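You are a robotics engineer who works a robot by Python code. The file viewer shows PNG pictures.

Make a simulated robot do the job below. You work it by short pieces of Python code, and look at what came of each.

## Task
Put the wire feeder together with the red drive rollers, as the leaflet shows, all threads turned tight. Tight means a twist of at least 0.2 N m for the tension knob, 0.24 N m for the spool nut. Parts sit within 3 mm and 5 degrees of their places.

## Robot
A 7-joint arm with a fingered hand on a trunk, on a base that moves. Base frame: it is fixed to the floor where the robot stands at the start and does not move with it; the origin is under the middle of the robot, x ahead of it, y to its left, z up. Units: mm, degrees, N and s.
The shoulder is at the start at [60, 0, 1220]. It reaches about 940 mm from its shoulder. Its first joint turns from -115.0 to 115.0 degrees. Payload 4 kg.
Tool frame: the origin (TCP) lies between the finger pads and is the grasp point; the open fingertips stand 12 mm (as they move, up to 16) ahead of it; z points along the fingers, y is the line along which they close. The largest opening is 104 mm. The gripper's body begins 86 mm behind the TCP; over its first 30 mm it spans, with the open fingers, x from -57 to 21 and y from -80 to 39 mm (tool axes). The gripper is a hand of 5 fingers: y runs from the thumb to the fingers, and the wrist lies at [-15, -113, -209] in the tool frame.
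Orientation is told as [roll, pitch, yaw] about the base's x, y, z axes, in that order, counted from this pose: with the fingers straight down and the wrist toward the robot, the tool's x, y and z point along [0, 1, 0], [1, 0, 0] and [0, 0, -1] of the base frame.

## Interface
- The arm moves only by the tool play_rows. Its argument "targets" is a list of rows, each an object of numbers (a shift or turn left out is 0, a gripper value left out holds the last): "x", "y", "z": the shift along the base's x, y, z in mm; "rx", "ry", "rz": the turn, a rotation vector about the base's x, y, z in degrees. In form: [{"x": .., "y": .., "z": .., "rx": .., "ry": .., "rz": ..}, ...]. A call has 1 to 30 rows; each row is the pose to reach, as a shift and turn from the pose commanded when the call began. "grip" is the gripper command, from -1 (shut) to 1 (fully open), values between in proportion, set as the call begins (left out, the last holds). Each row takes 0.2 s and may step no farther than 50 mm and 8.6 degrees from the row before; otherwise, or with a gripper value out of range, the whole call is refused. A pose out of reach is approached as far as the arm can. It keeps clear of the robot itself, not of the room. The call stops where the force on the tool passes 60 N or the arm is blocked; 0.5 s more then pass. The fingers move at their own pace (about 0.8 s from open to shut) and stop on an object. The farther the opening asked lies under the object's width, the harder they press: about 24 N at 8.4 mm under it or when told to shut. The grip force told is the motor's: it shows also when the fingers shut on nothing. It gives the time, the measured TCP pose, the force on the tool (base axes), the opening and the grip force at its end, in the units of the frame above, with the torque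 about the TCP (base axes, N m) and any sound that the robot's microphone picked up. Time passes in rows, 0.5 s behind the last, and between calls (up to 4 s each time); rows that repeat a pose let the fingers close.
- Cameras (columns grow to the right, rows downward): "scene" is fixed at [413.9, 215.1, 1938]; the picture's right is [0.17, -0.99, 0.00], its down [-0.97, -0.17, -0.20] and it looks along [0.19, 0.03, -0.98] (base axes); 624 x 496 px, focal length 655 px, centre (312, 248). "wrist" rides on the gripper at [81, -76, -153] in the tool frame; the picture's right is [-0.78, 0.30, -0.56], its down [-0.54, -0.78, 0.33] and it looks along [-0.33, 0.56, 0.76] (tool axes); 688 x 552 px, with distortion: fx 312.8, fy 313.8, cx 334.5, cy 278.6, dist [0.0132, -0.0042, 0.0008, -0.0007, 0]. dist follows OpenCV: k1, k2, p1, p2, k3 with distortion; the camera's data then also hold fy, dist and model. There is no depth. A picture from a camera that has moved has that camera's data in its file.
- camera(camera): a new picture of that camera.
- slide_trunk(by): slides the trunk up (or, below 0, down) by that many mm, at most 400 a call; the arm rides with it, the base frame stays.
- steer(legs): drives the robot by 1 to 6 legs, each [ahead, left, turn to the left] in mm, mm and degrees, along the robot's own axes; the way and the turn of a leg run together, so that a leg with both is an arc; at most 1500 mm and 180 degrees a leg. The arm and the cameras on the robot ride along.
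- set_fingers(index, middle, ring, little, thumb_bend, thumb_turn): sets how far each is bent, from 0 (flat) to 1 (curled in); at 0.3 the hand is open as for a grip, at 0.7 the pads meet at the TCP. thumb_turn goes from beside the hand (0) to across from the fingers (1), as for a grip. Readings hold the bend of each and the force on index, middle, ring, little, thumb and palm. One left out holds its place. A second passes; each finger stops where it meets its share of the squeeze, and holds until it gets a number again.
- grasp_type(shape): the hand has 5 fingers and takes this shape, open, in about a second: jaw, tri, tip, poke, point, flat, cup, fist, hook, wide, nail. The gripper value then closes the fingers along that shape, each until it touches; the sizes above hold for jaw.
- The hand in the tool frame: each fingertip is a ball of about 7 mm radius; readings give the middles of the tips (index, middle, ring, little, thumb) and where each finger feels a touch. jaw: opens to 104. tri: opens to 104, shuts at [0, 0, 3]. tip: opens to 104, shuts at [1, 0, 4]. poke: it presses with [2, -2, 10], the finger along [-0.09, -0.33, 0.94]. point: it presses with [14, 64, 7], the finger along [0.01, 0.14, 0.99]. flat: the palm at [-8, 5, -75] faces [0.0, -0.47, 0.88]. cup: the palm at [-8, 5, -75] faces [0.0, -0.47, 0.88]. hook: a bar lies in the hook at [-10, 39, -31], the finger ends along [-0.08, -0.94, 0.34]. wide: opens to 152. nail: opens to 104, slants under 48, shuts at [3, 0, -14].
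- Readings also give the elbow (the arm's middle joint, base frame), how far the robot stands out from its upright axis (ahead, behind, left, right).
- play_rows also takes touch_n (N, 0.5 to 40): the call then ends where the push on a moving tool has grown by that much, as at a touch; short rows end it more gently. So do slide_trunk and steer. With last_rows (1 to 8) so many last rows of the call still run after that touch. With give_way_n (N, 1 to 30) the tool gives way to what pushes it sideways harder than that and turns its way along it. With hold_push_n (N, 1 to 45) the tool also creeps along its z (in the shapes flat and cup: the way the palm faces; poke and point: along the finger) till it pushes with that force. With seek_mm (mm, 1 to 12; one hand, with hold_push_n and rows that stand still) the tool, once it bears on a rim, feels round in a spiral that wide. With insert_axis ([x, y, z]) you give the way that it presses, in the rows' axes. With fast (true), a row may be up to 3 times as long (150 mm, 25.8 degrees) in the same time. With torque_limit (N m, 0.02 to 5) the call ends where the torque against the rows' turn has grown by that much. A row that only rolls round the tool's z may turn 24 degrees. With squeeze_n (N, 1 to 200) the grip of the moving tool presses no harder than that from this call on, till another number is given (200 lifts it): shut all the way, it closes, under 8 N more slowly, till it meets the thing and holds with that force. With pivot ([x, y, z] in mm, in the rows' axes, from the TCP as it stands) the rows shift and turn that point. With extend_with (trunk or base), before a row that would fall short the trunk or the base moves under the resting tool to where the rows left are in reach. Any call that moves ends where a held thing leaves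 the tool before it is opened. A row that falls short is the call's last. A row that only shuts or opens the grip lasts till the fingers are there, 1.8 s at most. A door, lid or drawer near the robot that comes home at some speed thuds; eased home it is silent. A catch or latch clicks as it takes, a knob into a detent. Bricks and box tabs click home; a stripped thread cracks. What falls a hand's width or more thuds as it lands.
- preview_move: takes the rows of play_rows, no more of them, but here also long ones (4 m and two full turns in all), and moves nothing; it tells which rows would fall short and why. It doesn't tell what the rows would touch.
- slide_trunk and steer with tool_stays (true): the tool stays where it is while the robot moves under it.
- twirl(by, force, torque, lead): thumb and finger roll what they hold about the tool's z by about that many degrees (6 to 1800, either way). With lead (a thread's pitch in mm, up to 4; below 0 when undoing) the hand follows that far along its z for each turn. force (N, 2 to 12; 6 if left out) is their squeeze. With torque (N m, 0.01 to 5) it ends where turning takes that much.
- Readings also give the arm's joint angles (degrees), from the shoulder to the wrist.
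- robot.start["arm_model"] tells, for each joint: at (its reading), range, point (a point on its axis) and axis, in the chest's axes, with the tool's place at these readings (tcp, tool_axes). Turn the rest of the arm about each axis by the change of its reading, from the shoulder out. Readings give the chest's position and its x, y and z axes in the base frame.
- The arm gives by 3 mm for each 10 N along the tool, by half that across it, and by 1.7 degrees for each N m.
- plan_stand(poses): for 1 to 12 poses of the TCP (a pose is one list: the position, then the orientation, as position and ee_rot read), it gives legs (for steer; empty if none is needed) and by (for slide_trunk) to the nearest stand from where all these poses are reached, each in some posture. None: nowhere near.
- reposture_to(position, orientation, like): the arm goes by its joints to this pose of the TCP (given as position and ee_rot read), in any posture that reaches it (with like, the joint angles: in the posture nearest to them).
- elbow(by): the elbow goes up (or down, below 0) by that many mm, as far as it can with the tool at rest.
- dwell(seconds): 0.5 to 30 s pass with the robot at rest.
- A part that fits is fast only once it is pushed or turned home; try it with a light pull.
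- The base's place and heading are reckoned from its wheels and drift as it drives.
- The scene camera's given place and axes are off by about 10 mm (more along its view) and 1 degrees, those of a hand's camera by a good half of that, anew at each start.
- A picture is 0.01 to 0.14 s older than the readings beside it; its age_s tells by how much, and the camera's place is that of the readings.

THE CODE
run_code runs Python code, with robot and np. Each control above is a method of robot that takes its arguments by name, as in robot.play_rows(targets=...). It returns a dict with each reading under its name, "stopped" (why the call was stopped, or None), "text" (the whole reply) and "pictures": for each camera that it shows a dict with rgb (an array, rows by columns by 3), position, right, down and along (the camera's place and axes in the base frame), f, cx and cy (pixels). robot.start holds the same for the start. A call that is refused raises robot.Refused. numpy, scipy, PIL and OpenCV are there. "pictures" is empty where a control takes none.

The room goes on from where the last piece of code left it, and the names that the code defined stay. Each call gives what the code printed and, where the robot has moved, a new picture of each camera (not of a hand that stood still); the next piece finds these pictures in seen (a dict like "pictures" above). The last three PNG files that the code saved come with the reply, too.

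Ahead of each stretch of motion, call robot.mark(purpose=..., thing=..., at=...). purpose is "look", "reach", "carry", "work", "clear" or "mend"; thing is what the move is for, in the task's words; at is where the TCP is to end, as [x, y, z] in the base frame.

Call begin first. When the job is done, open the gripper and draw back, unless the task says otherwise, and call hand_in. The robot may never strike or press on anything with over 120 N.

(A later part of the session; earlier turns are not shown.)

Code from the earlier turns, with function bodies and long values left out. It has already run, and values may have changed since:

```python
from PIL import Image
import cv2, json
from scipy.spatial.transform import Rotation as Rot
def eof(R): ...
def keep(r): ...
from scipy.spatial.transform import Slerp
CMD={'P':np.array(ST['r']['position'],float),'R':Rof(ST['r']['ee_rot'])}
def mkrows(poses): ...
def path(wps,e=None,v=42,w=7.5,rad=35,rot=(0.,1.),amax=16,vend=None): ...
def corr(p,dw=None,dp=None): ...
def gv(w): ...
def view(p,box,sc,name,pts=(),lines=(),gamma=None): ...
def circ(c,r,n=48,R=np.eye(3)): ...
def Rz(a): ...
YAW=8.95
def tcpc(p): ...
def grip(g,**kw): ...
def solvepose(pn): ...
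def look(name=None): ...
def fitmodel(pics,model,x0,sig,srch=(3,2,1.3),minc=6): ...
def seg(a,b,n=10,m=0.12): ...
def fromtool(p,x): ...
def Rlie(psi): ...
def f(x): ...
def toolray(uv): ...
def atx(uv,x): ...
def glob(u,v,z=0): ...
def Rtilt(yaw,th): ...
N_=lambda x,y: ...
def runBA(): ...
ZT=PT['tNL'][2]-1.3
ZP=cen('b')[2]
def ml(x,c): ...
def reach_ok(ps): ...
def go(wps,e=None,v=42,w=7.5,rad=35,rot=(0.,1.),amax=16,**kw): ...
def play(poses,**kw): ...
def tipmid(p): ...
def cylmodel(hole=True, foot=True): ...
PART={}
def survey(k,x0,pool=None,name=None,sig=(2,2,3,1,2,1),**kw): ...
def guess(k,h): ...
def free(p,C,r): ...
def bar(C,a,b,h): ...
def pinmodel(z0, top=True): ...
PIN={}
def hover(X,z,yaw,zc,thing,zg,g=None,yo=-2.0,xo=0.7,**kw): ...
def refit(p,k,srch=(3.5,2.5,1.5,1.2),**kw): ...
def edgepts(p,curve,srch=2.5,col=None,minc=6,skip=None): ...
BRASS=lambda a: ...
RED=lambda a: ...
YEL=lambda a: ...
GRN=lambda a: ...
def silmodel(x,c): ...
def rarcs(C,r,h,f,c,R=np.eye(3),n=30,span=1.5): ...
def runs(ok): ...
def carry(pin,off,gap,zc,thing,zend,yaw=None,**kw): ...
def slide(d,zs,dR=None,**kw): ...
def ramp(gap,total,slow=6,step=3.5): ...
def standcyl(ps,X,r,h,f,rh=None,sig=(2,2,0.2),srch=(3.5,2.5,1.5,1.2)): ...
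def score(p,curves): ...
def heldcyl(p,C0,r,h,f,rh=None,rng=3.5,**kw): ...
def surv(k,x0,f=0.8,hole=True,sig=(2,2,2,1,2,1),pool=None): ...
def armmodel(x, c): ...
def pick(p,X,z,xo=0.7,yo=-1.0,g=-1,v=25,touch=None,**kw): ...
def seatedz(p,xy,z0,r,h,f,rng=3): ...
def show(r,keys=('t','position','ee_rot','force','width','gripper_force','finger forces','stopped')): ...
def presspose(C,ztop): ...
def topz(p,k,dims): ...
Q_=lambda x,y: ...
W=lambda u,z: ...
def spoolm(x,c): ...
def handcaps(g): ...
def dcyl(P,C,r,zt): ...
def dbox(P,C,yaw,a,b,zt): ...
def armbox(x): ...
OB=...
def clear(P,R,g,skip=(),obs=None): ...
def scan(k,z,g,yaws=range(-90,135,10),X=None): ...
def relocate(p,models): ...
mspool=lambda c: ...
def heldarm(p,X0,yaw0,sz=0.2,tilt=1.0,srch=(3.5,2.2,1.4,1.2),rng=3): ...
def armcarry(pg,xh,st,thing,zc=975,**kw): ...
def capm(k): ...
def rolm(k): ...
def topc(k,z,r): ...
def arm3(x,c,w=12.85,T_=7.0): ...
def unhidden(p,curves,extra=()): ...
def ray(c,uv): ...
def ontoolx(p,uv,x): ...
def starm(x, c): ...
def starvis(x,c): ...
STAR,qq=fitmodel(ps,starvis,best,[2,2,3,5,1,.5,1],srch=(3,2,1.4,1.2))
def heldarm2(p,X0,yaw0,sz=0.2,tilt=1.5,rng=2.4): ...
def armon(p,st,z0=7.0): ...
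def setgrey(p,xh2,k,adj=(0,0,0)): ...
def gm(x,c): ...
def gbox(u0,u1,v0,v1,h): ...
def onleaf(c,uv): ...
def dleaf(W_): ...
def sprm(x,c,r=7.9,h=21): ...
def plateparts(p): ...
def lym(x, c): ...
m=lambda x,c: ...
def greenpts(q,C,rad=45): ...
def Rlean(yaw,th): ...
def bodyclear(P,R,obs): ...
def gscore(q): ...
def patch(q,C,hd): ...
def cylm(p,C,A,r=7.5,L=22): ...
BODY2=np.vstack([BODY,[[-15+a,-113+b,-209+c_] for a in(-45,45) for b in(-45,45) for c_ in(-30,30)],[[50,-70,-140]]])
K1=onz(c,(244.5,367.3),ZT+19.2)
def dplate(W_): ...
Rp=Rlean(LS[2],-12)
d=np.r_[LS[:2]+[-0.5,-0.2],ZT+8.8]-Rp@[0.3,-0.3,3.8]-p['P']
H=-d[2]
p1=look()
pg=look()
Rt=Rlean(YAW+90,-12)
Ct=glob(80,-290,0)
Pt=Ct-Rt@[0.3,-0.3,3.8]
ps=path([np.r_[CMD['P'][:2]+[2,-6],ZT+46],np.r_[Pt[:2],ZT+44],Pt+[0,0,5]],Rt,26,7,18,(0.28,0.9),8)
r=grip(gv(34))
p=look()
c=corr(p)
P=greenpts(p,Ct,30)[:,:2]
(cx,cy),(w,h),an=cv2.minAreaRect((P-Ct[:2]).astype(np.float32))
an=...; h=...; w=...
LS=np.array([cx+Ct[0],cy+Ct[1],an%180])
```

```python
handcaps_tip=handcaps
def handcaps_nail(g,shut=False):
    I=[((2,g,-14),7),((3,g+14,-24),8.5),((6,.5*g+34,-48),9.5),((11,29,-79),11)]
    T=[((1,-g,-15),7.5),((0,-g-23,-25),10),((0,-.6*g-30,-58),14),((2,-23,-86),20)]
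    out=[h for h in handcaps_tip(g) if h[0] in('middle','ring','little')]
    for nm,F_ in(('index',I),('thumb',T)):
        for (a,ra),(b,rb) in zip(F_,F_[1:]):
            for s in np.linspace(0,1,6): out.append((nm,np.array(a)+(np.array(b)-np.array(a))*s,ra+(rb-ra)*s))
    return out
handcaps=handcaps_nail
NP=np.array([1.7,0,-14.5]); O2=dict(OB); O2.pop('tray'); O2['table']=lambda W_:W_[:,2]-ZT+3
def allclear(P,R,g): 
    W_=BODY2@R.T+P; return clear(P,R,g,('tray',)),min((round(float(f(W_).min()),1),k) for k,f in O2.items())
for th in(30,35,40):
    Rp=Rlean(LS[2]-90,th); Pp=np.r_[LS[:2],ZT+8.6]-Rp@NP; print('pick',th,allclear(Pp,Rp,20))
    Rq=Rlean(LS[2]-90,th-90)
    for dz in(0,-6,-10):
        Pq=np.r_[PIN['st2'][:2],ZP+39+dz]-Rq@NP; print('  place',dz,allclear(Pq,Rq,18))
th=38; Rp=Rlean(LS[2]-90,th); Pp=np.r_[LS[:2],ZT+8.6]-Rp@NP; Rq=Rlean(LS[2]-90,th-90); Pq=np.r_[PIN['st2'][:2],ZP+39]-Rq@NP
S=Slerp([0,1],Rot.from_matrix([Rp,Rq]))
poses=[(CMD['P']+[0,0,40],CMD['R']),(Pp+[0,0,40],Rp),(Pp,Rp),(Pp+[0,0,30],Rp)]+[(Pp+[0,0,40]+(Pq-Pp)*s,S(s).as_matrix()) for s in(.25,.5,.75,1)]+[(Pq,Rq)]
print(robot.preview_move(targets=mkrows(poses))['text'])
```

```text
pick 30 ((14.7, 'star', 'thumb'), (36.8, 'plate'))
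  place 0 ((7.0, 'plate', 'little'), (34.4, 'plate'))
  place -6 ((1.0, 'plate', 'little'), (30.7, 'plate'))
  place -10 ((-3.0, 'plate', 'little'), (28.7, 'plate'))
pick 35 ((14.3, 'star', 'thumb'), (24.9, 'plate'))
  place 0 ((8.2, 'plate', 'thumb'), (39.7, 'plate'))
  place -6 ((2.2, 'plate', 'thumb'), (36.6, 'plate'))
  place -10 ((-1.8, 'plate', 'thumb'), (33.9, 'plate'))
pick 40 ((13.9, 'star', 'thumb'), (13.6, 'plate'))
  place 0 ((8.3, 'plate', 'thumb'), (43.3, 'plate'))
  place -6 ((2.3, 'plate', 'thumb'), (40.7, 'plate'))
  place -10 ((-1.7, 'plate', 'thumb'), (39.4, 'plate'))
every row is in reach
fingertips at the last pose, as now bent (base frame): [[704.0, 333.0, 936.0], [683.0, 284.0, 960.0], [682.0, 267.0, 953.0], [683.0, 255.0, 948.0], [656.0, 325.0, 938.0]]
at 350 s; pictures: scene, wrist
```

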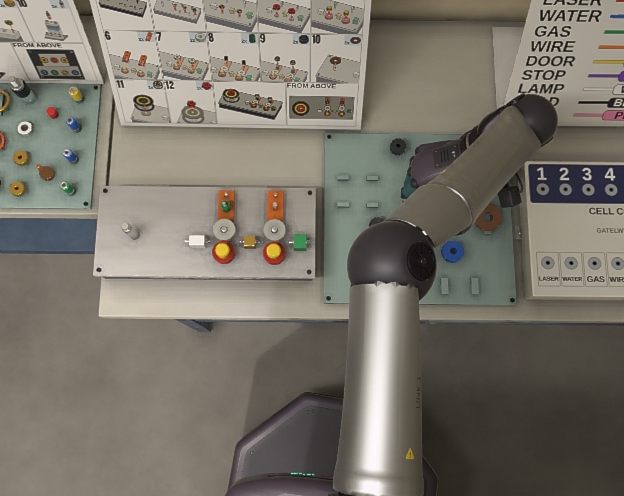

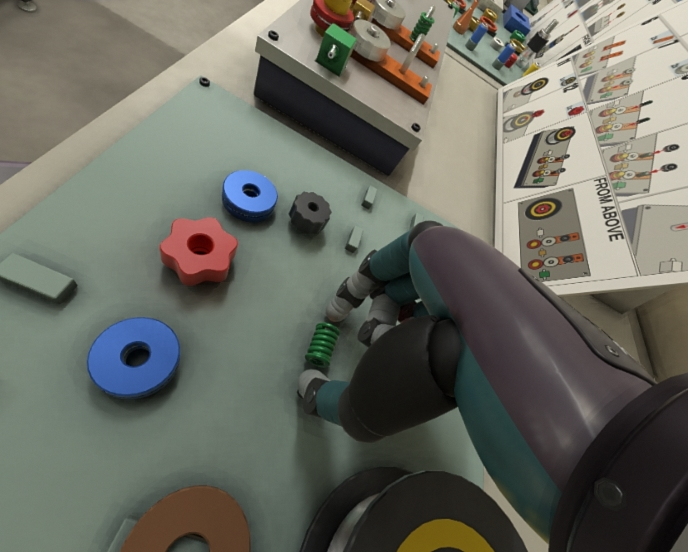

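```python
TH=36; Rp=Rlean(LS[2]-90,TH); Pp=np.r_[LS[:2],ZT+8.6]-Rp@NP
robot.mark(purpose='mend',thing='green spring',at=[float(v) for v in Pp])
t=Pp+[0,0,48]
ps=path([np.r_[CMD['P'][:2],ZT+42],t],Rp,40,7.5,12,(0.45,1),14); reach_ok(ps)
handcaps=handcaps_tip; cl=[allclear(P,R,25) for P,R in ps]; print(len(ps),min(c_[0] for c_ in cl),min(c_[1] for c_ in cl),allclear(t,Rp,60)); handcaps=handcaps_nail
assert min(c_[0] for c_ in cl)[0]>8 and min(c_[1] for c_ in cl)[0]>20
r=play(ps); show(r); print(r['joint angles'])
r=keep(robot.grasp_type(shape='nail'))
r=play([(t-[0,0,z],Rp) for z in(0,0,3,10,19,26,29)],grip=gv(26)); show(r); print(r['fingertips'])
p=look(); c=corr(p)
P=greenpts(p,Ct,30)[:,:2]; (cx,cy),(w,h),an=cv2.minAreaRect((P-Ct[:2]).astype(np.float32)); print(cx+Ct[0],cy+Ct[1],w,h,an)
view(p,(250,280,400,430),6,'a.png',gamma=0.6,lines=lym(np.r_[LS,22,7.5],c))
```

```text
18 (24.3, 'spool', 'thumb') (46.1, 'spool') ((23.0, 'star', 'thumb'), (48.0, 'plate'))
{'t': 353.6, 'position': [745.4, 63.3, 912.0], 'ee_rot': [-35.6, 0.0, 7.9], 'force': [-0.4, -0.1, 0.6], 'width': 36.2, 'gripper_force': 0.2, 'finger forces': [0.0, 0.0, 0.1, 0.1, 0.0, 0.0], 'stopped': None}
[-49.4, 79.8, -58.4, 103.7, -33.7, -18.1, 58.1]
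{'t': 357.9, 'position': [746.2, 63.2, 883.9], 'ee_rot': [-35.6, 0.0, 7.9], 'force': [-0.4, 0.0, 0.4], 'width': 25.8, 'gripper_force': 0.0, 'finger forces': [0.0, 0.0, 0.1, 0.0, 0.1, 0.0], 'stopped': None}
[[1.7, 20.4, -14.5], [-9.5, -3.7, -46.7], [-25.6, -6.1, -55.6], [-36.1, -9.5, -61.7], [2.1, -20.2, -14.6]]
w134 leaf 0 [] rms 0.00 TCP [744.4  62.7 884.8] -cmd [-1.4 -1.   1.6] ee [-35.7  -0.1   7.9]
744.8637126237347 69.99681560546827 19.17711639404297 45.3694953918457 9.603185653686523
at 358 s; pictures: scene, wrist, a.png
```

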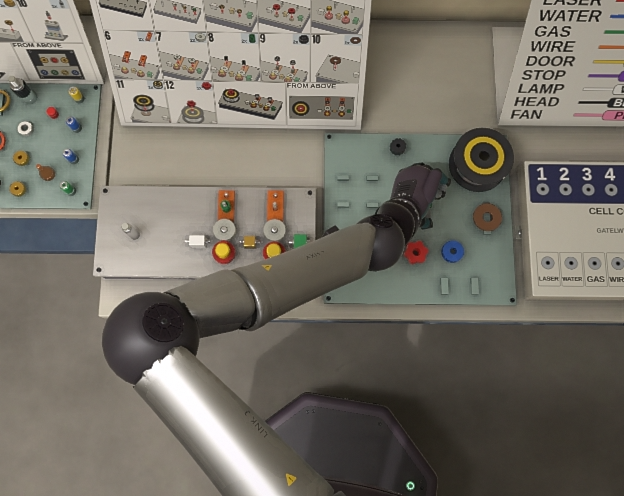

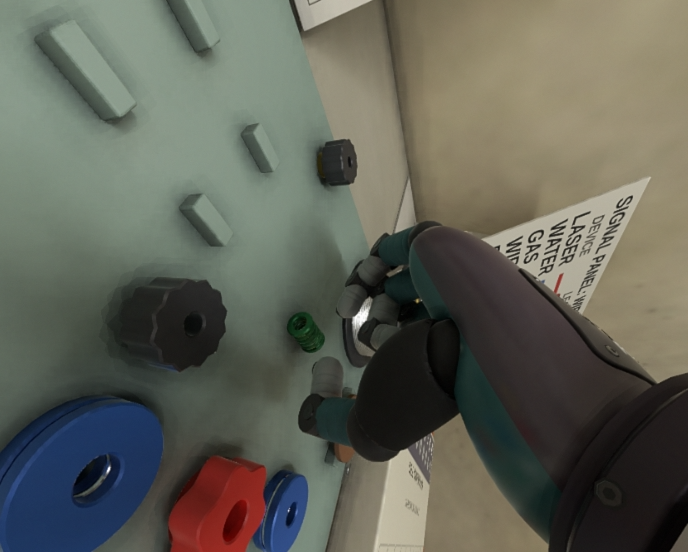

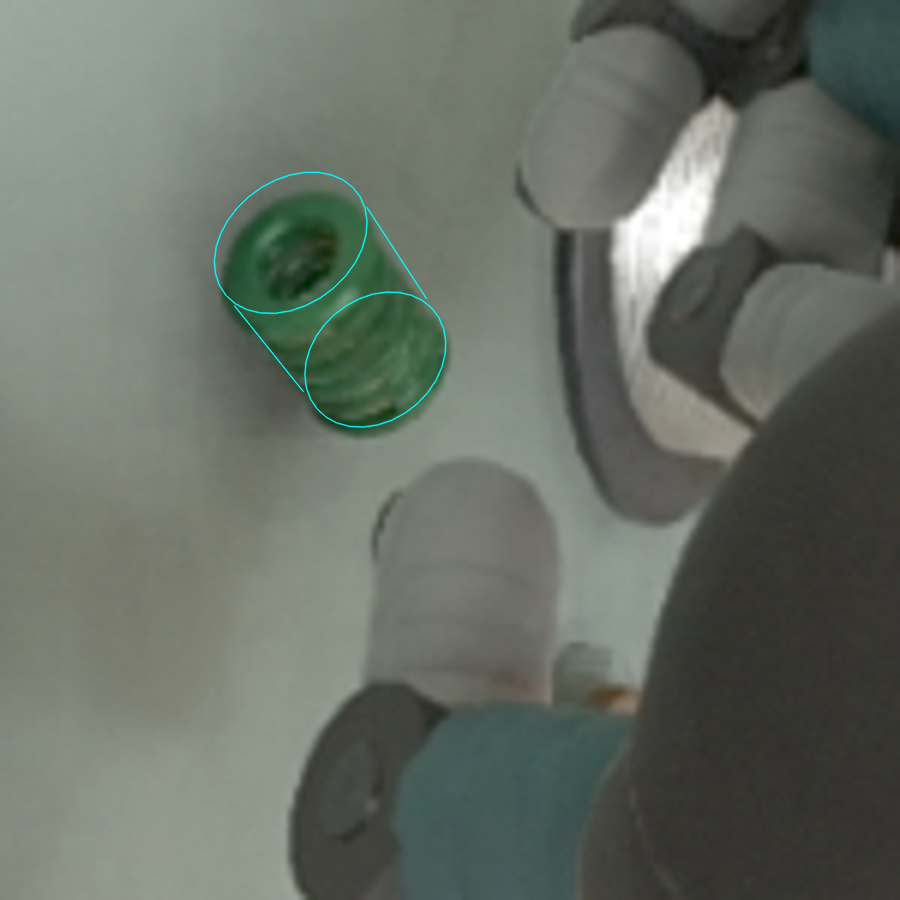

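```python
def endhole(c): return [circ(np.r_[LS[:2],ZT+7.4]+Rz(LS[2])@[10.6,0,0],4.0,24,np.c_[Rz(LS[2])@[0,1,0],[0,0,1],Rz(LS[2])@[1,0,0]])]
relocate(p,[endhole,lambda c:starvis(STAR,c),lambda c:[circ(PART['knob2'][:3],3.2,16)],lambda c:rarcs(np.r_[PART['blue1'][:2],ZT+12],18,12,0.8,c)[:1],lambda c:[circ(K1,3.2,16)]])
c=corr(p); view(p,(60,120,400,552),2.6,'b.png',gamma=0.6,lines=lym(np.r_[LS,21.2,7.4],c)+endhole(c)+starvis(STAR,c)+[circ(K1,3.2,16),circ(PART['knob2'][:3],3.2,16)])
Pp=np.r_[LS[:2],ZT+8.6]-p['R']@np.array([1.9,0,-14.5]); d=Pp-p['P']; H=-d[2]; print(d)
assert np.abs(d[:2]).max()<3
r=slide(d,[4,9,H-6,H-3.5,H-2,H-1,H,H+0.8,H+1.6,H+2.4],touch_n=2); show(r); print(r['fingertips'][0],r['fingertips'][4],r.get('touch'))
p=look(); c=corr(p)
view(p,(250,280,400,430),6,'a.png',gamma=0.6,lines=lym(np.r_[LS,21.2,7.4],c)+endhole(c))
```

```text
relocated by [ 0.8 -0.5 -1.9] (119, 0.37) TCP [745.1  62.2 882.9]
[  0.6   1.4 -18.7]
{'t': 360.2, 'position': [746.0, 64.9, 865.2], 'ee_rot': [-35.6, 0.0, 7.9], 'force': [-0.8, 0.2, 1.8], 'width': 26.1, 'gripper_force': 0.1, 'finger forces': [0.8, 0.0, 0.0, 0.0, 1.2, 0.1], 'stopped': None}
[1.7, 20.4, -14.5] [2.1, -20.2, -14.6] [[5.1, 16.1, -7.1], None, None, None, [7.9, -16.0, -7.7]]
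w135 leaf 0 [] rms 0.00 TCP [747.1  64.6 863. ] -cmd [ 0.7 -0.4  0.8] ee [-35.5   0.1   7.9]
at 360 s; pictures: scene, wrist, b.png, a.png
```

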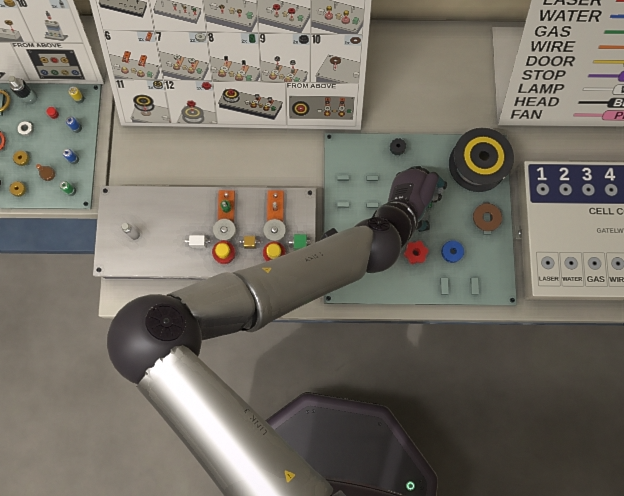

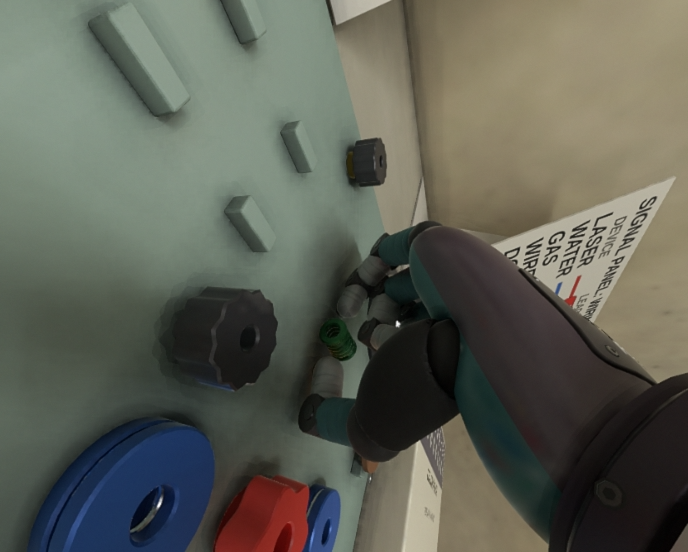

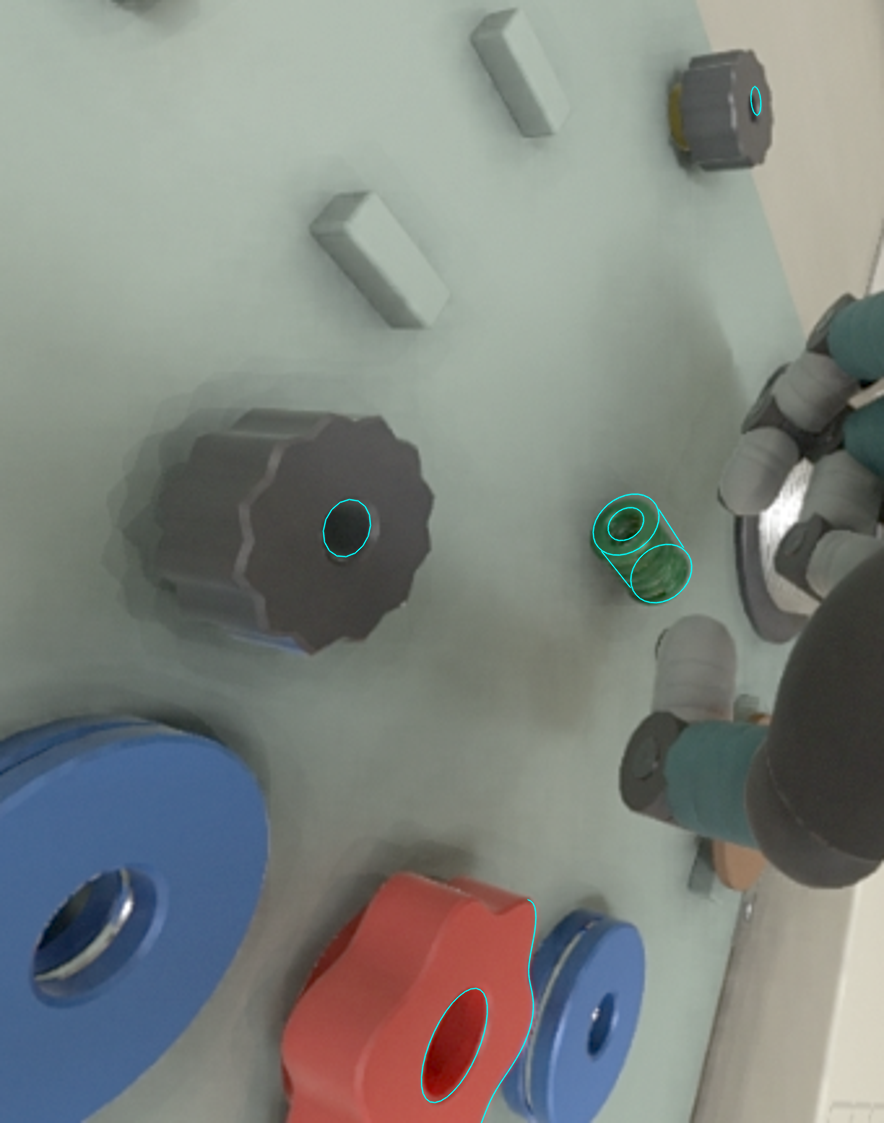

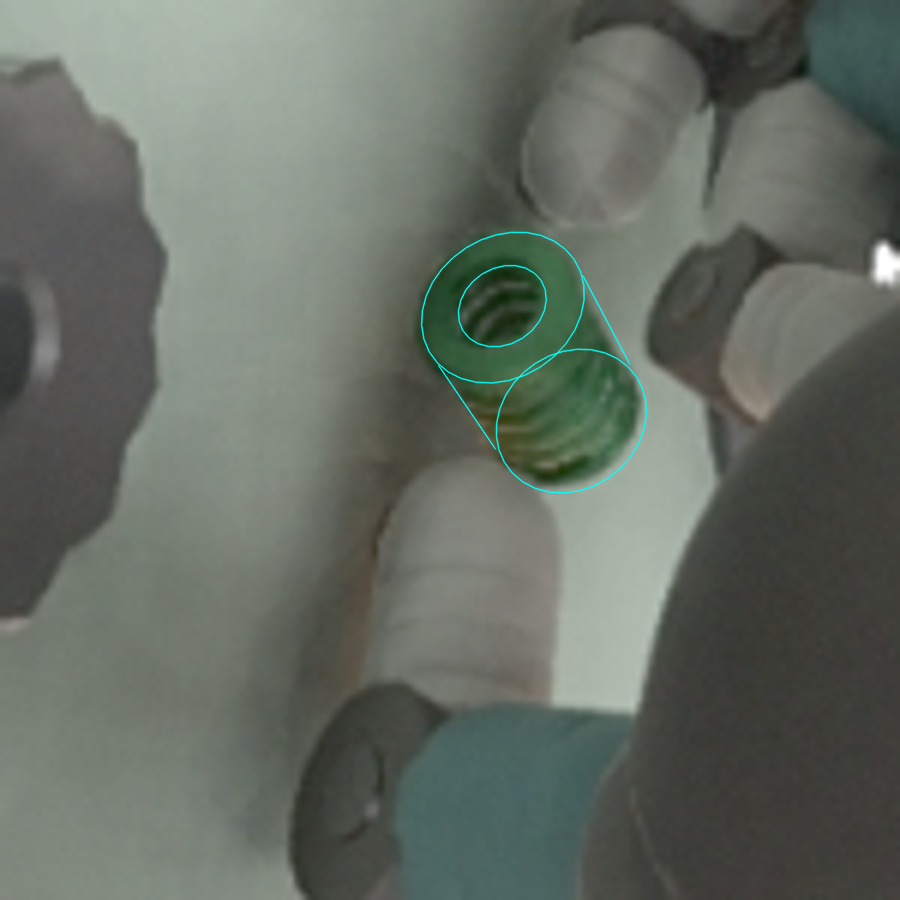

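```python
r=play([(CMD['P'],CMD['R'])]*5,grip=-1,squeeze_n=6); show(r); print(r['fingertips'][0],r['fingertips'][4],r.get('touch'))
p1=look()
r=slide([0,0],[-1.5,-4,-8]); show(r); print(r['fingertips'][0],r['fingertips'][4],r.get('touch'))
p2=look()
r=keep(robot.dwell(seconds=4)); show(r); print(r['fingertips'][0],r['fingertips'][4],r.get('touch'))
pg=look()
Image.fromarray(np.hstack([view(q,(300,295,380,385),6,None,gamma=0.55) for q in(p1,p2,pg)])).save('a.png')
```

```text
{'t': 361.9, 'position': [745.6, 65.2, 865.2], 'ee_rot': [-35.6, -0.1, 7.9], 'force': [-0.2, 0.9, 5.4], 'width': 11.2, 'gripper_force': 6.2, 'finger forces': [9.0, 0.0, 0.1, 0.0, 5.6, 0.0], 'stopped': None} mean force: [0.8, 0.04, 3.75]
[3.5, 11.7, -14.1] [2.0, -13.6, -14.7] [[3.8, 7.1, -10.8], None, None, None, [2.8, -8.7, -12.8]]
w136 leaf 0 [] rms 0.00 TCP [746.7  64.9 863. ] -cmd [ 0.3 -0.1  0.8] ee [-35.4  -0.    7.9]
{'t': 363.1, 'position': [745.7, 65.4, 870.5], 'ee_rot': [-35.6, 0.0, 7.9], 'force': [-0.5, -0.3, 0.7], 'width': 10.3, 'gripper_force': 3.0, 'finger forces': [2.7, 0.1, 0.1, 0.1, 2.9, 0.1], 'stopped': None}
[2.6, 11.6, -12.9] [2.0, -13.6, -14.7] [[2.5, 7.6, -14.1], None, None, None, [2.3, -8.9, -14.4]]
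w137 leaf 0 [] rms 0.00 TCP [747.   64.7 869.6] -cmd [ 0.7 -0.3 -0.6] ee [-35.7   0.    7.9]
{'t': 367.1, 'position': [745.7, 65.5, 870.5], 'ee_rot': [-35.6, 0.0, 7.9], 'force': [-0.1, -0.8, 0.7], 'width': 11.0, 'gripper_force': 3.0, 'finger forces': [3.4, 0.1, 0.0, 0.1, 3.4, 0.1], 'stopped': None} mean force: [-0.02, 0.0, -0.21]
[4.9, 12.1, -13.8] [2.0, -13.6, -14.7] [[3.2, 6.4, -14.3], None, None, None, [3.0, -7.7, -14.5]]
w138 leaf 0 [] rms 0.00 TCP [747.   64.9 869.6] -cmd [ 0.7 -0.2 -0.6] ee [-35.7   0.    7.9]
at 367 s; pictures: scene, wrist, a.png
```

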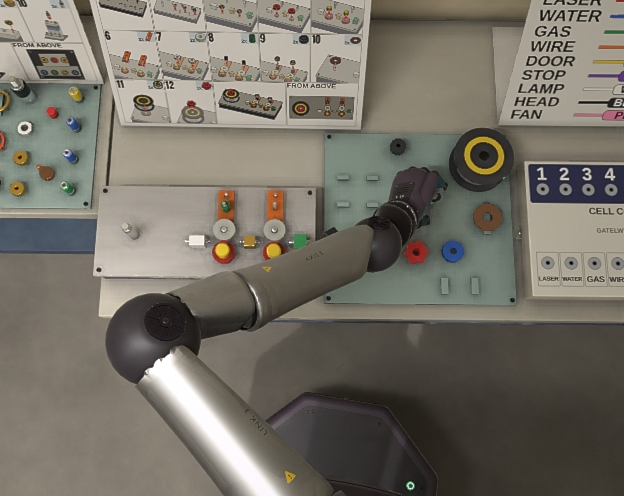

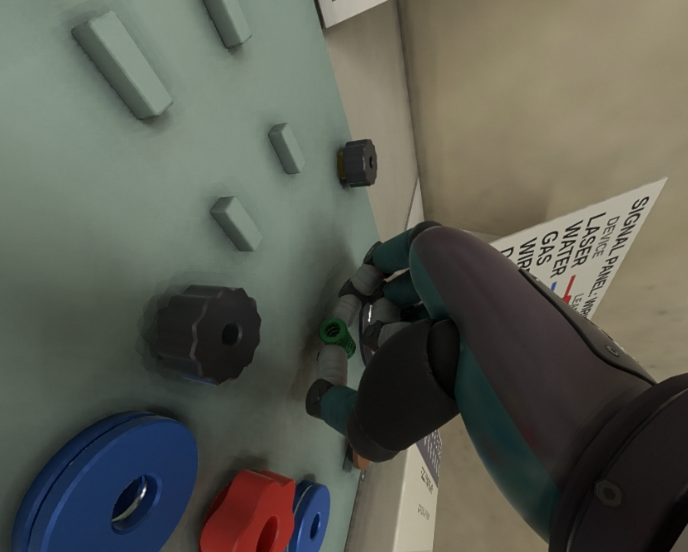

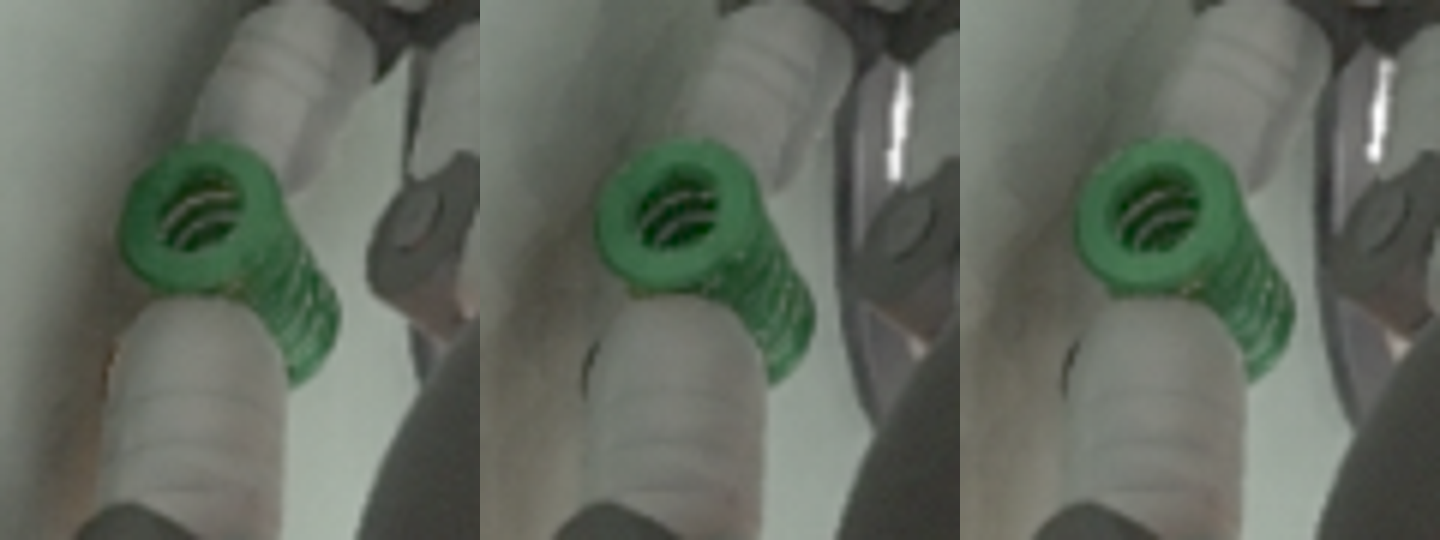

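```python
def heldspring(p,C0,A0,sig=(1.2,1.2,1.2,2,2),L=21.2,r=7.4):
    """C0, A0 in tool axes; A points to the end that faces the camera"""
    n1=np.cross(A0,[0,1,0]); n1/=np.linalg.norm(n1); n2=np.cross(A0,n1)
    def pose(x): A=A0+np.radians(x[3])*n1+np.radians(x[4])*n2; return C0+x[0]*n1+x[1]*n2+x[2]*A0,A/np.linalg.norm(A)
    def full(x,c):
        C,A=pose(x); a=p['R']@A; e1=np.cross(a,[0.3,0.5,0.8]); e1/=np.linalg.norm(e1); R=np.c_[e1,np.cross(a,e1),a]; T=fromtool(p,C)+a*L/2
        t=np.linspace(0,2*np.pi,41); ring=T-0.4*a+r*np.c_[np.cos(t),np.sin(t),0*t]@R.T
        w=np.cross(a,T-c['position']); w/=np.linalg.norm(w)
        return rarcs(T,r,L,0.7,c,R)+[circ(T,4.0,24,R)]+[seg(T+s*w*(r-0.4)-a*3,T+s*w*(r-0.4)-a*(L-2),12,0) for s in(-1,1)]
    x0=np.zeros(5); sel=[(k,g) for k,ok in enumerate(unhidden(p,full(x0,corr(p)))) for g in runs(ok)]
    m=lambda x,c:[full(x,c)[k][g] for k,g in sel]
    x,q=fitmodel([p],m,x0,sig,srch=(3,2,1.3),minc=4); C,A=pose(x); print('spring in tool',np.round(C,2),np.round(A,3),x,q)
    return C,A,(lambda c:m(x,c))
A0=p1['R'].T@(Rz(LS[2])@[1,0,0]); C0=np.array([2.2,-0.6,-13.6])
C1,A1,L1=heldspring(p1,C0,A0,sig=(0.6,1.2,1.0,0.3,2))
sC,sA,L_=heldspring(pg,C1,A1,sig=(0.5,0.5,0.3,1.5,1.5))
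Image.fromarray(np.hstack([view(q,(300,295,380,385),8,None,gamma=0.55,lines=l(corr(q))) for q,l in((p1,L1),(pg,L_))])).save('a.png')
Rq=Rlean(LS[2]-90,TH-90); v=Rq@sA; Rq=Rot.from_rotvec(np.cross(v,[0,0,1])).as_matrix()@Rq; print(Rq@sA,eof(Rq))
def ppath(wps,R1,pt,**kw):
    P0=CMD['P'].copy(); CMD['P']=P0+CMD['R']@pt
    try: ps=path(wps,R1,**kw)
    finally: CMD['P']=P0
    return [(P-R@pt,R) for P,R in ps]
OFF=np.array([0.2,-0.4,-0.8]); E=PIN['st2'][:3]+[0,0,10.6+5]-OFF; S0=CMD['P']+CMD['R']@sC
ps=ppath([S0+[0,5,22],[730,140,ZT+58],[712,215,972],[E[0],E[1],976],E],Rq,sC,v=22,w=6,rad=22,rot=(0.02,0.55),amax=6); print(len(ps))
for P,R in ps[::2]+ps[-1:]: print(np.round(P+R@sC),round(eof(R)[0]),allclear(P,R,13))
```

```text
spring in tool [  1.9  -1.6 -14.6] [ 0.8  0.  -0.6] [-0.9  1.1  0.3  0.  -0.9] (84, 0.16)
spring in tool [  2.1  -1.5 -14.4] [ 0.8 -0.  -0.6] [ 0.3 -0.1  0.1 -1.8  0.6] (83, 0.17)
[ 0. -0.  1.] [52.7  0.   8.1]
26
[743.  76. 884.] -36 ((23.2, 'star', 'thumb'), (27.2, 'plate'))
[742.  83. 900.] -30 ((29.6, 'star', 'thumb'), (39.4, 'plate'))
[739. 101. 910.] -19 ((37.1, 'star', 'thumb'), (68.9, 'plate'))
[735. 118. 916.] -7 ((36.1, 'knob1', 'thumb'), (95.4, 'spool'))
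[732. 133. 922.] 5 ((34.6, 'knob1', 'thumb'), (90.4, 'spool'))
[728. 147. 929.] 17 ((38.0, 'knob1', 'thumb'), (85.2, 'spool'))
[725. 161. 938.] 29 ((45.8, 'knob1', 'thumb'), (82.0, 'spool'))
[721. 177. 948.] 41 ((57.1, 'knob1', 'thumb'), (76.8, 'star'))
[716. 200. 962.] 53 ((57.4, 'knob1', 'little'), (71.7, 'star'))
[705. 240. 973.] 53 ((51.1, 'plate', 'thumb'), (83.9, 'knob1'))
[693. 279. 975.] 53 ((39.2, 'plate', 'thumb'), (82.5, 'plate'))
[685. 307. 975.] 53 ((35.1, 'plate', 'thumb'), (62.1, 'plate'))
[682. 316. 967.] 53 ((27.1, 'plate', 'thumb'), (50.9, 'plate'))
[682. 316. 965.] 53 ((25.2, 'plate', 'thumb'), (49.6, 'plate'))
at 367 s; pictures: a.png
```

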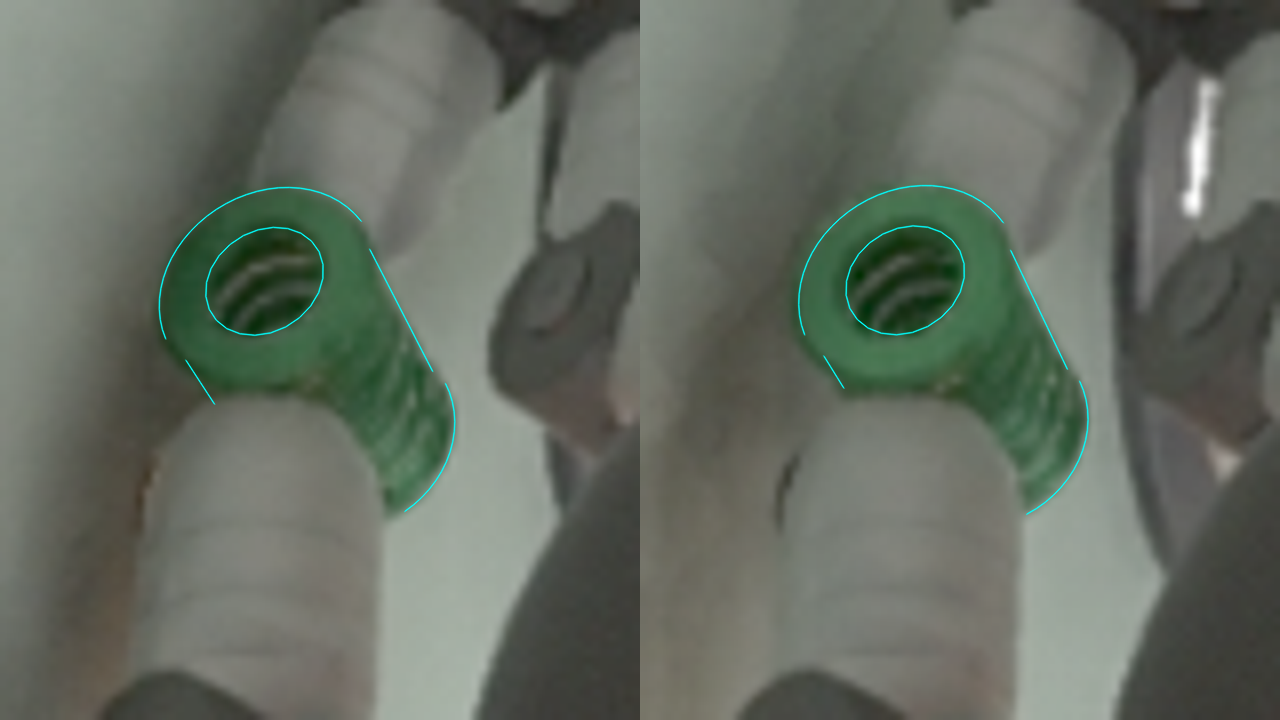

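```python
ps=ppath([S0+[0,5,14],[731,140,ZT+44],[712,215,958],[E[0]+3,E[1]-10,970],E],Rq,sC,v=22,w=6,rad=22,rot=(0.02,0.55),amax=6)
cl=[allclear(P,R,13) for P,R in ps]; print(len(ps),min(c_[0] for c_ in cl),min(c_[1] for c_ in cl)); assert min(c_[0] for c_ in cl)[0]>12
reach_ok(ps)
robot.mark(purpose='carry',thing='green spring',at=[float(v) for v in ps[-1][0]-[0,0,17]])
r=play(ps); show(r); print(r['joint angles'],r['fingertips'][0],r['fingertips'][4],r.get('touch'))
p=look(); c=corr(p)
if not r['stopped']:
    relocate(p,plateparts(p)+[lambda c:rarcs(np.r_[PIN['ap2'][:2],ZP+19.8],17.7,12,.8,c)[:1]]); c=corr(p)
    C2,A2_,L_=heldspring(p,sC,sA,sig=(0.6,0.6,0.3,2,2)); print('to stud',PIN['st2'][:3]-fromtool(p,C2-10.6*A2_),'axis',p['R']@A2_)
    view(p,(260,270,400,410),7,'a.png',gamma=0.6,lines=L_(c)+pinmodel(ZP+7.5)(PIN['st2'],c)+pinmodel(ZP+7.5)(PIN['pv2'],c))
```

```text
26 (23.2, 'knob1', 'thumb') (26.8, 'plate')
{'t': 372.6, 'position': [680.9, 326.8, 956.4], 'ee_rot': [53.2, 0.2, 8.2], 'force': [-0.2, -0.5, -0.3], 'width': 11.0, 'gripper_force': 3.1, 'finger forces': [2.6, 0.1, 0.0, 0.1, 2.6, 0.1], 'stopped': None}
[-17.4, 60.0, -17.7, 106.7, -55.6, -64.2, 89.3] [4.9, 12.1, -13.8] [3.4, -13.9, -15.1] [[3.7, 5.9, -14.1], None, None, None, [3.8, -8.6, -15.4]]
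w139 leaf 25 [] rms 0.08 TCP [682.2 325.9 955.6] -cmd [-0.1 -0.8  1. ] ee [53.1  0.3  8.3]
relocated by [-0.1 -0.8  1.1] (159, 0.23) TCP [682.1 325.1 956.7]
spring in tool [  3.4  -2.5 -15.3] [ 0.8 -0.  -0.6] [0.  1.  1.5 0.8 1.4] (85, 0.18)
to stud [ 1.   1.3 -9.4] axis [-0.  0.  1.]
at 373 s; pictures: scene, wrist, a.png
```

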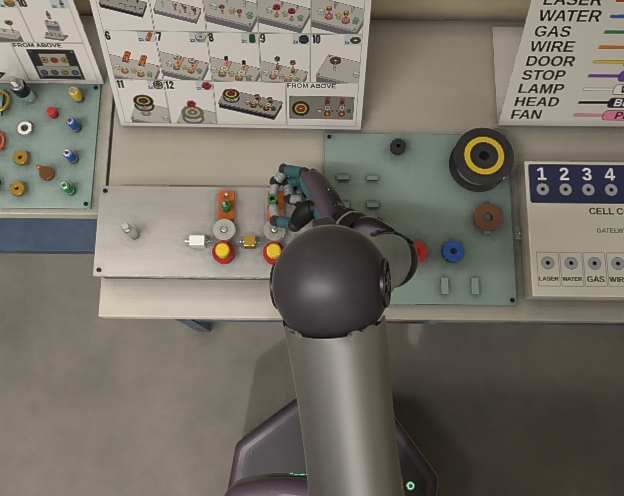

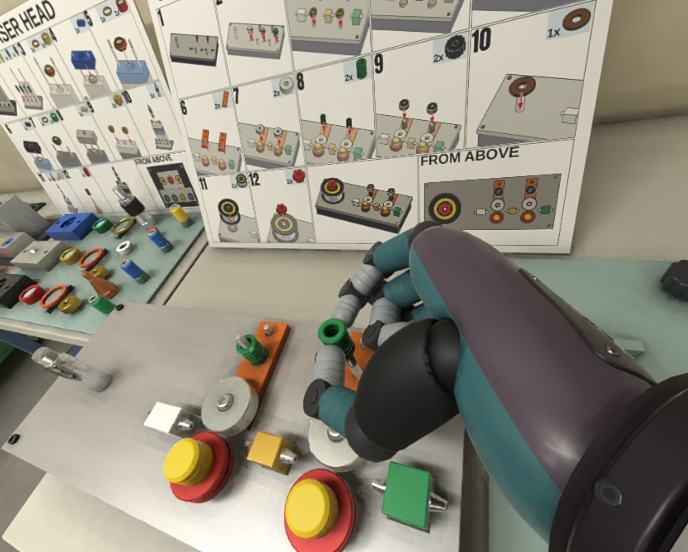

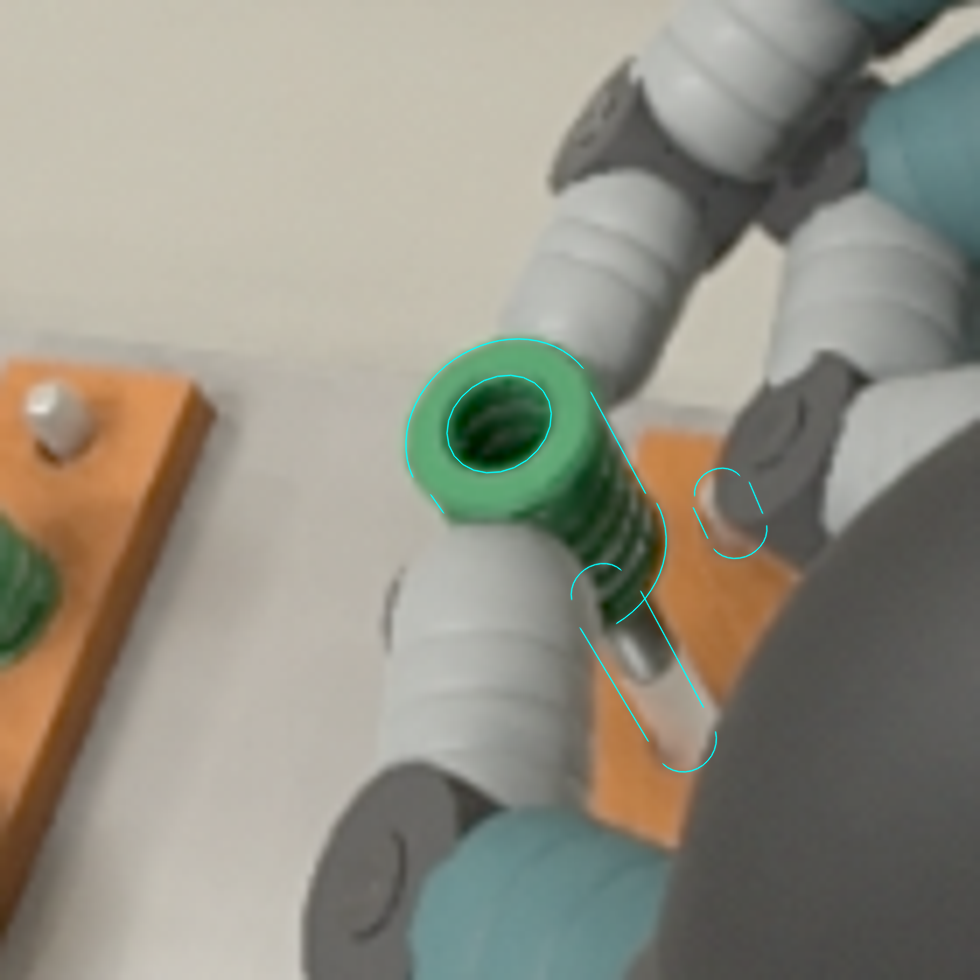

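```python
def studvis(x,c):
    cs=pinmodel(ZP+7.5)(x,c); return [cs[0],cs[1][:7],cs[2][:7]]
for mode in(0,1):
    if mode==0: solvepose(p['name'])
    else: relocate(p,plateparts(p))
    p['P'],p['R']=tcpc(p)
    xs_,q=fitmodel([p],studvis,PIN['st2'],[1,1,.01,.05],srch=(2,1.4,1.1),minc=4)
    C2,A2_,L_=heldspring(p,sC,sA,sig=(0.6,0.6,0.02,2,2)); B_=fromtool(p,C2-10.6*A2_)
    print('stud seen',xs_[:2]-PIN['st2'][:2],q,'to stud',PIN['st2'][:3]-B_,xs_[:3]-B_,'axis',np.round(p['R']@A2_,3),'| unshifted',PIN['st2'][:3]-fromtool(p,sC-10.6*sA))
Image.fromarray(np.hstack([view(q,(300,295,380,385),8,None,gamma=0.55,lines=l(corr(q))) for q,l in((pg,lambda c:[]),(p,L_))])).save('a.png')
```

```text
spring in tool [  2.6  -1.7 -13.8] [ 0.8 -0.  -0.6] [0.7 0.2 0.  1.5 1.4] (85, 0.22)
stud seen [1.2 1. ] (26, 0.25) to stud [ 0.2 -0.1 -6.8] [ 1.5  0.9 -6.8] axis [-0.  0.  1.] | unshifted [ 0.2  0.4 -6.7]
relocated by [-0.1 -0.7  1. ] (142, 0.21) TCP [682.1 325.1 956.6]
spring in tool [  2.6  -1.7 -13.8] [ 0.8 -0.  -0.6] [0.7 0.2 0.  1.5 1.4] (85, 0.22)
stud seen [ 0.4 -0.7] (18, 0.16) to stud [ 0.4  0.6 -7.8] [ 0.8 -0.1 -7.8] axis [-0.  0.  1.] | unshifted [ 0.4  1.1 -7.8]
at 373 s; pictures: a.png
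```

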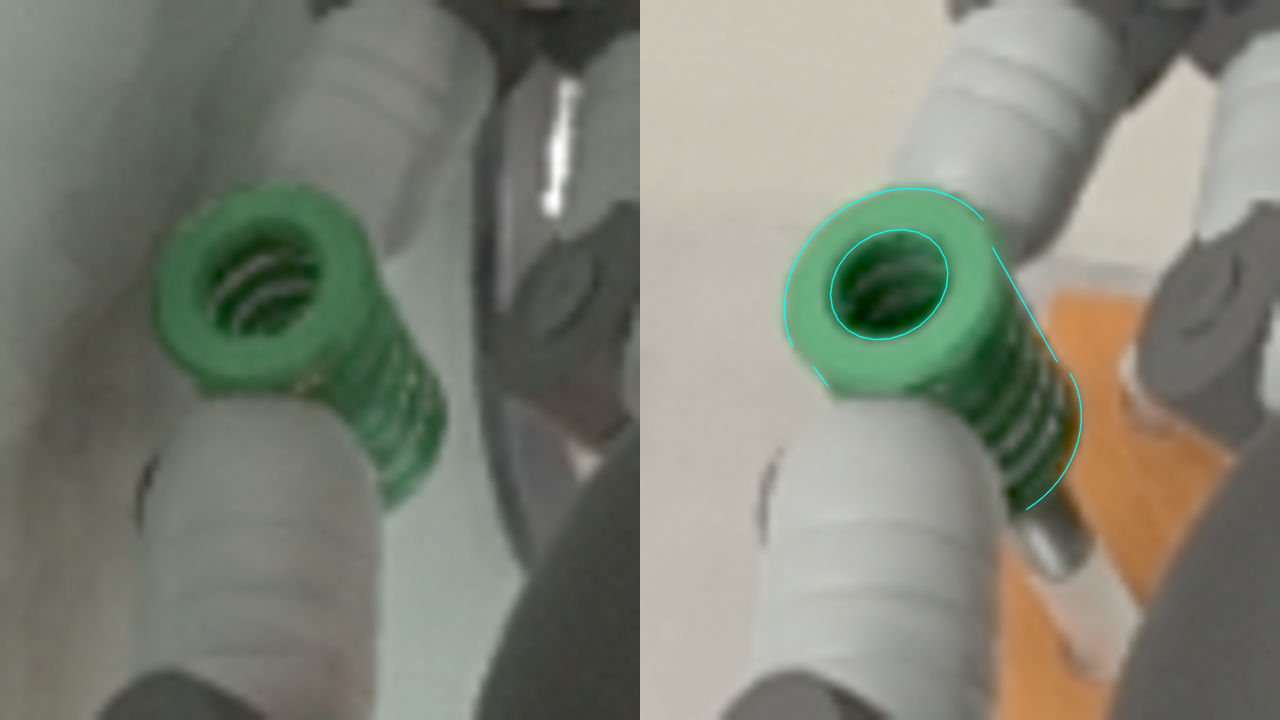

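```python
r=slide([0.7,0.5],[1.5,3.5,5.3,6.6,7.8,9,10.4,12,14,16.5,18.8,20.3],touch_n=1.6); show(r); print(r.get('touch'))
p=look(); c=corr(p)
C3,A3,L_=heldspring(p,C2,A2_,sig=(0.6,0.6,0.3,2,2)); print('to stud',PIN['st2'][:3]-fromtool(p,C3-10.6*A3),'axis',p['R']@A3)
view(p,(260,270,400,410),7,'a.png',gamma=0.6,lines=L_(c)+pinmodel(ZP+7.5)(PIN['st2'],c)[:3])
```

```text
{'t': 374.1, 'position': [683.2, 327.6, 951.9], 'ee_rot': [53.2, 0.2, 8.2], 'force': [0.3, 0.3, -0.5], 'width': 11.6, 'gripper_force': 3.0, 'finger forces': [3.0, 0.0, 0.0, 0.0, 3.3, 0.0], 'stopped': "stopped in row 5: the force on the tool changed by as much as was asked; the commanded pose now lies on the row's line, as far along as the tool got"}
[[2.8, 6.7, -13.5], None, None, None, [3.1, -8.5, -15.1]]
w140 leaf 23 [] rms 0.08 TCP [683.6 326.5 950.8] -cmd [ 0.7 -0.6 -1.1] ee [53.2  0.2  8.3]
spring in tool [  2.3  -2.  -14.4] [ 0.9  0.  -0.5] [-0.7  0.3  0.1  4.4 -1.4] (85, 0.17)
to stud [-0.9  0.8 -2.2] axis [-0.   0.1  1. ]
at 374 s; pictures: scene, wrist, a.png
```

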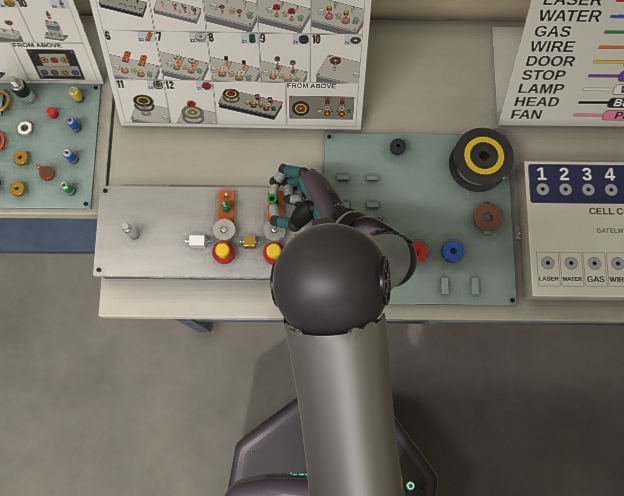

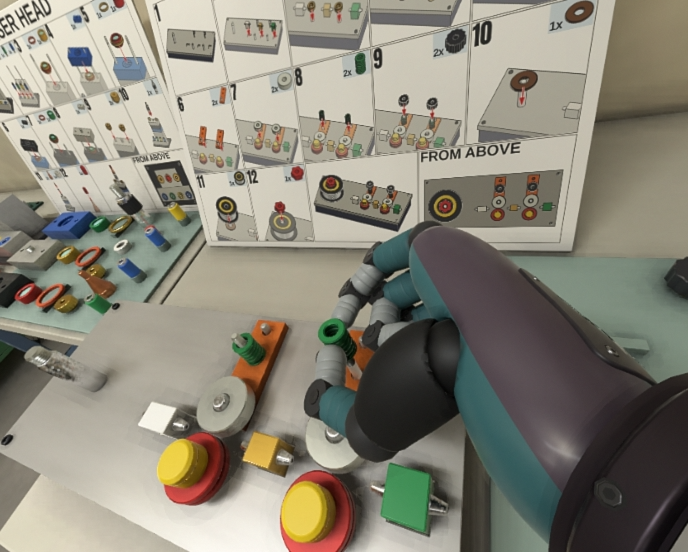

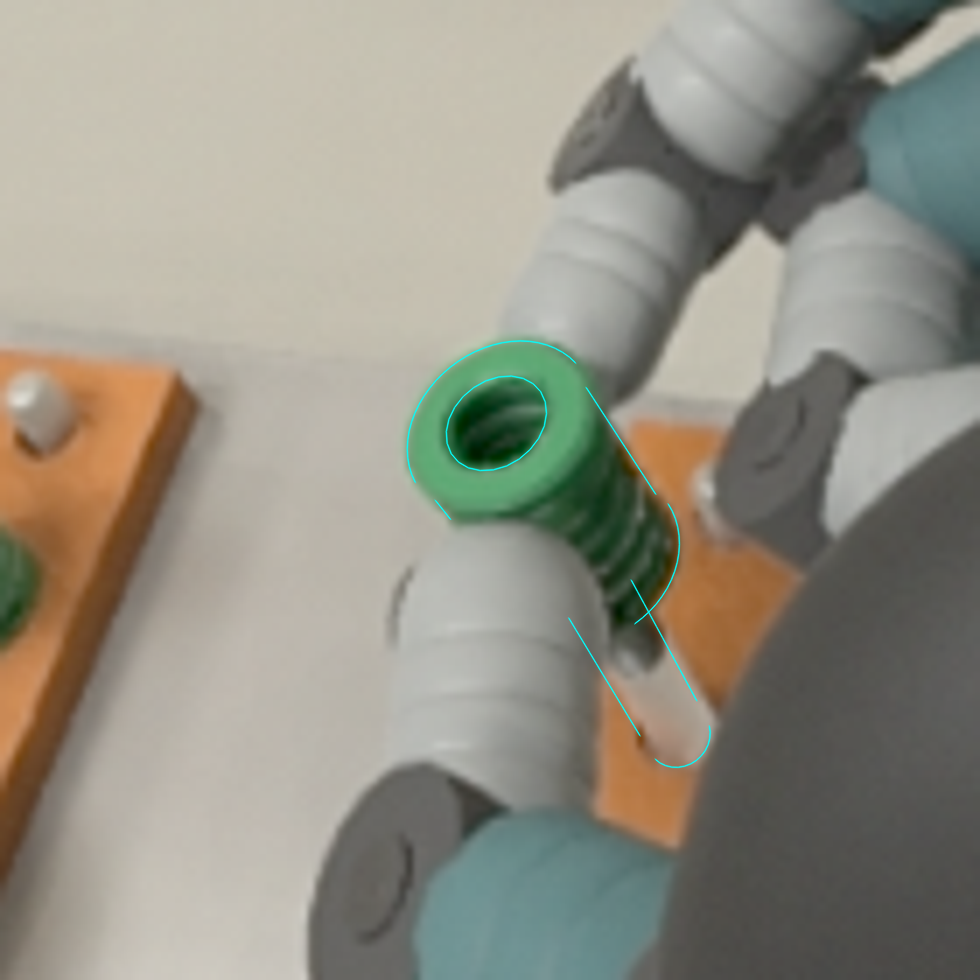

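```python
r=slide([-1.3,-0.1],[-0.6,-0.4,0.6,1.7,2.9,4.2,6,8,10.5,12.8,14],touch_n=1.8); show(r); print(r.get('touch'))
p=look(); c=corr(p)
C3,A3,L_=heldspring(p,C3+np.array([-0.6,0.6,1.0]),A3,sig=(0.6,0.6,0.02,2,2)); print('to stud',PIN['st2'][:3]-fromtool(p,C3-10.6*A3),'axis',p['R']@A3)
view(p,(260,270,400,410),7,'a.png',gamma=0.6,lines=L_(c)+pinmodel(ZP+7.5)(PIN['st2'],c)[:3])
```

```text
{'t': 376.6, 'position': [682.6, 326.6, 937.6], 'ee_rot': [53.2, 0.2, 8.2], 'force': [-0.9, -0.1, -0.1], 'width': 11.8, 'gripper_force': 3.2, 'finger forces': [3.0, 0.0, 0.0, 0.1, 3.6, 0.1], 'stopped': None}
[[3.3, 5.2, -12.9], None, None, None, [2.3, -7.7, -14.9]]
w141 leaf 23 ['tFL'] rms 0.36 TCP [682.1 325.8 937.7] -cmd [ 0.5 -1.1 -0.2] ee [53.2  0.2  8.3]
spring in tool [  1.4  -1.4 -13.9] [ 0.9 -0.  -0.5] [-0.5  0.   0.   3.5  0.1] (84, 0.24)
to stud [-0.   2.1 11.9] axis [-0.   0.2  1. ]
at 377 s; pictures: scene, wrist, a.png
```

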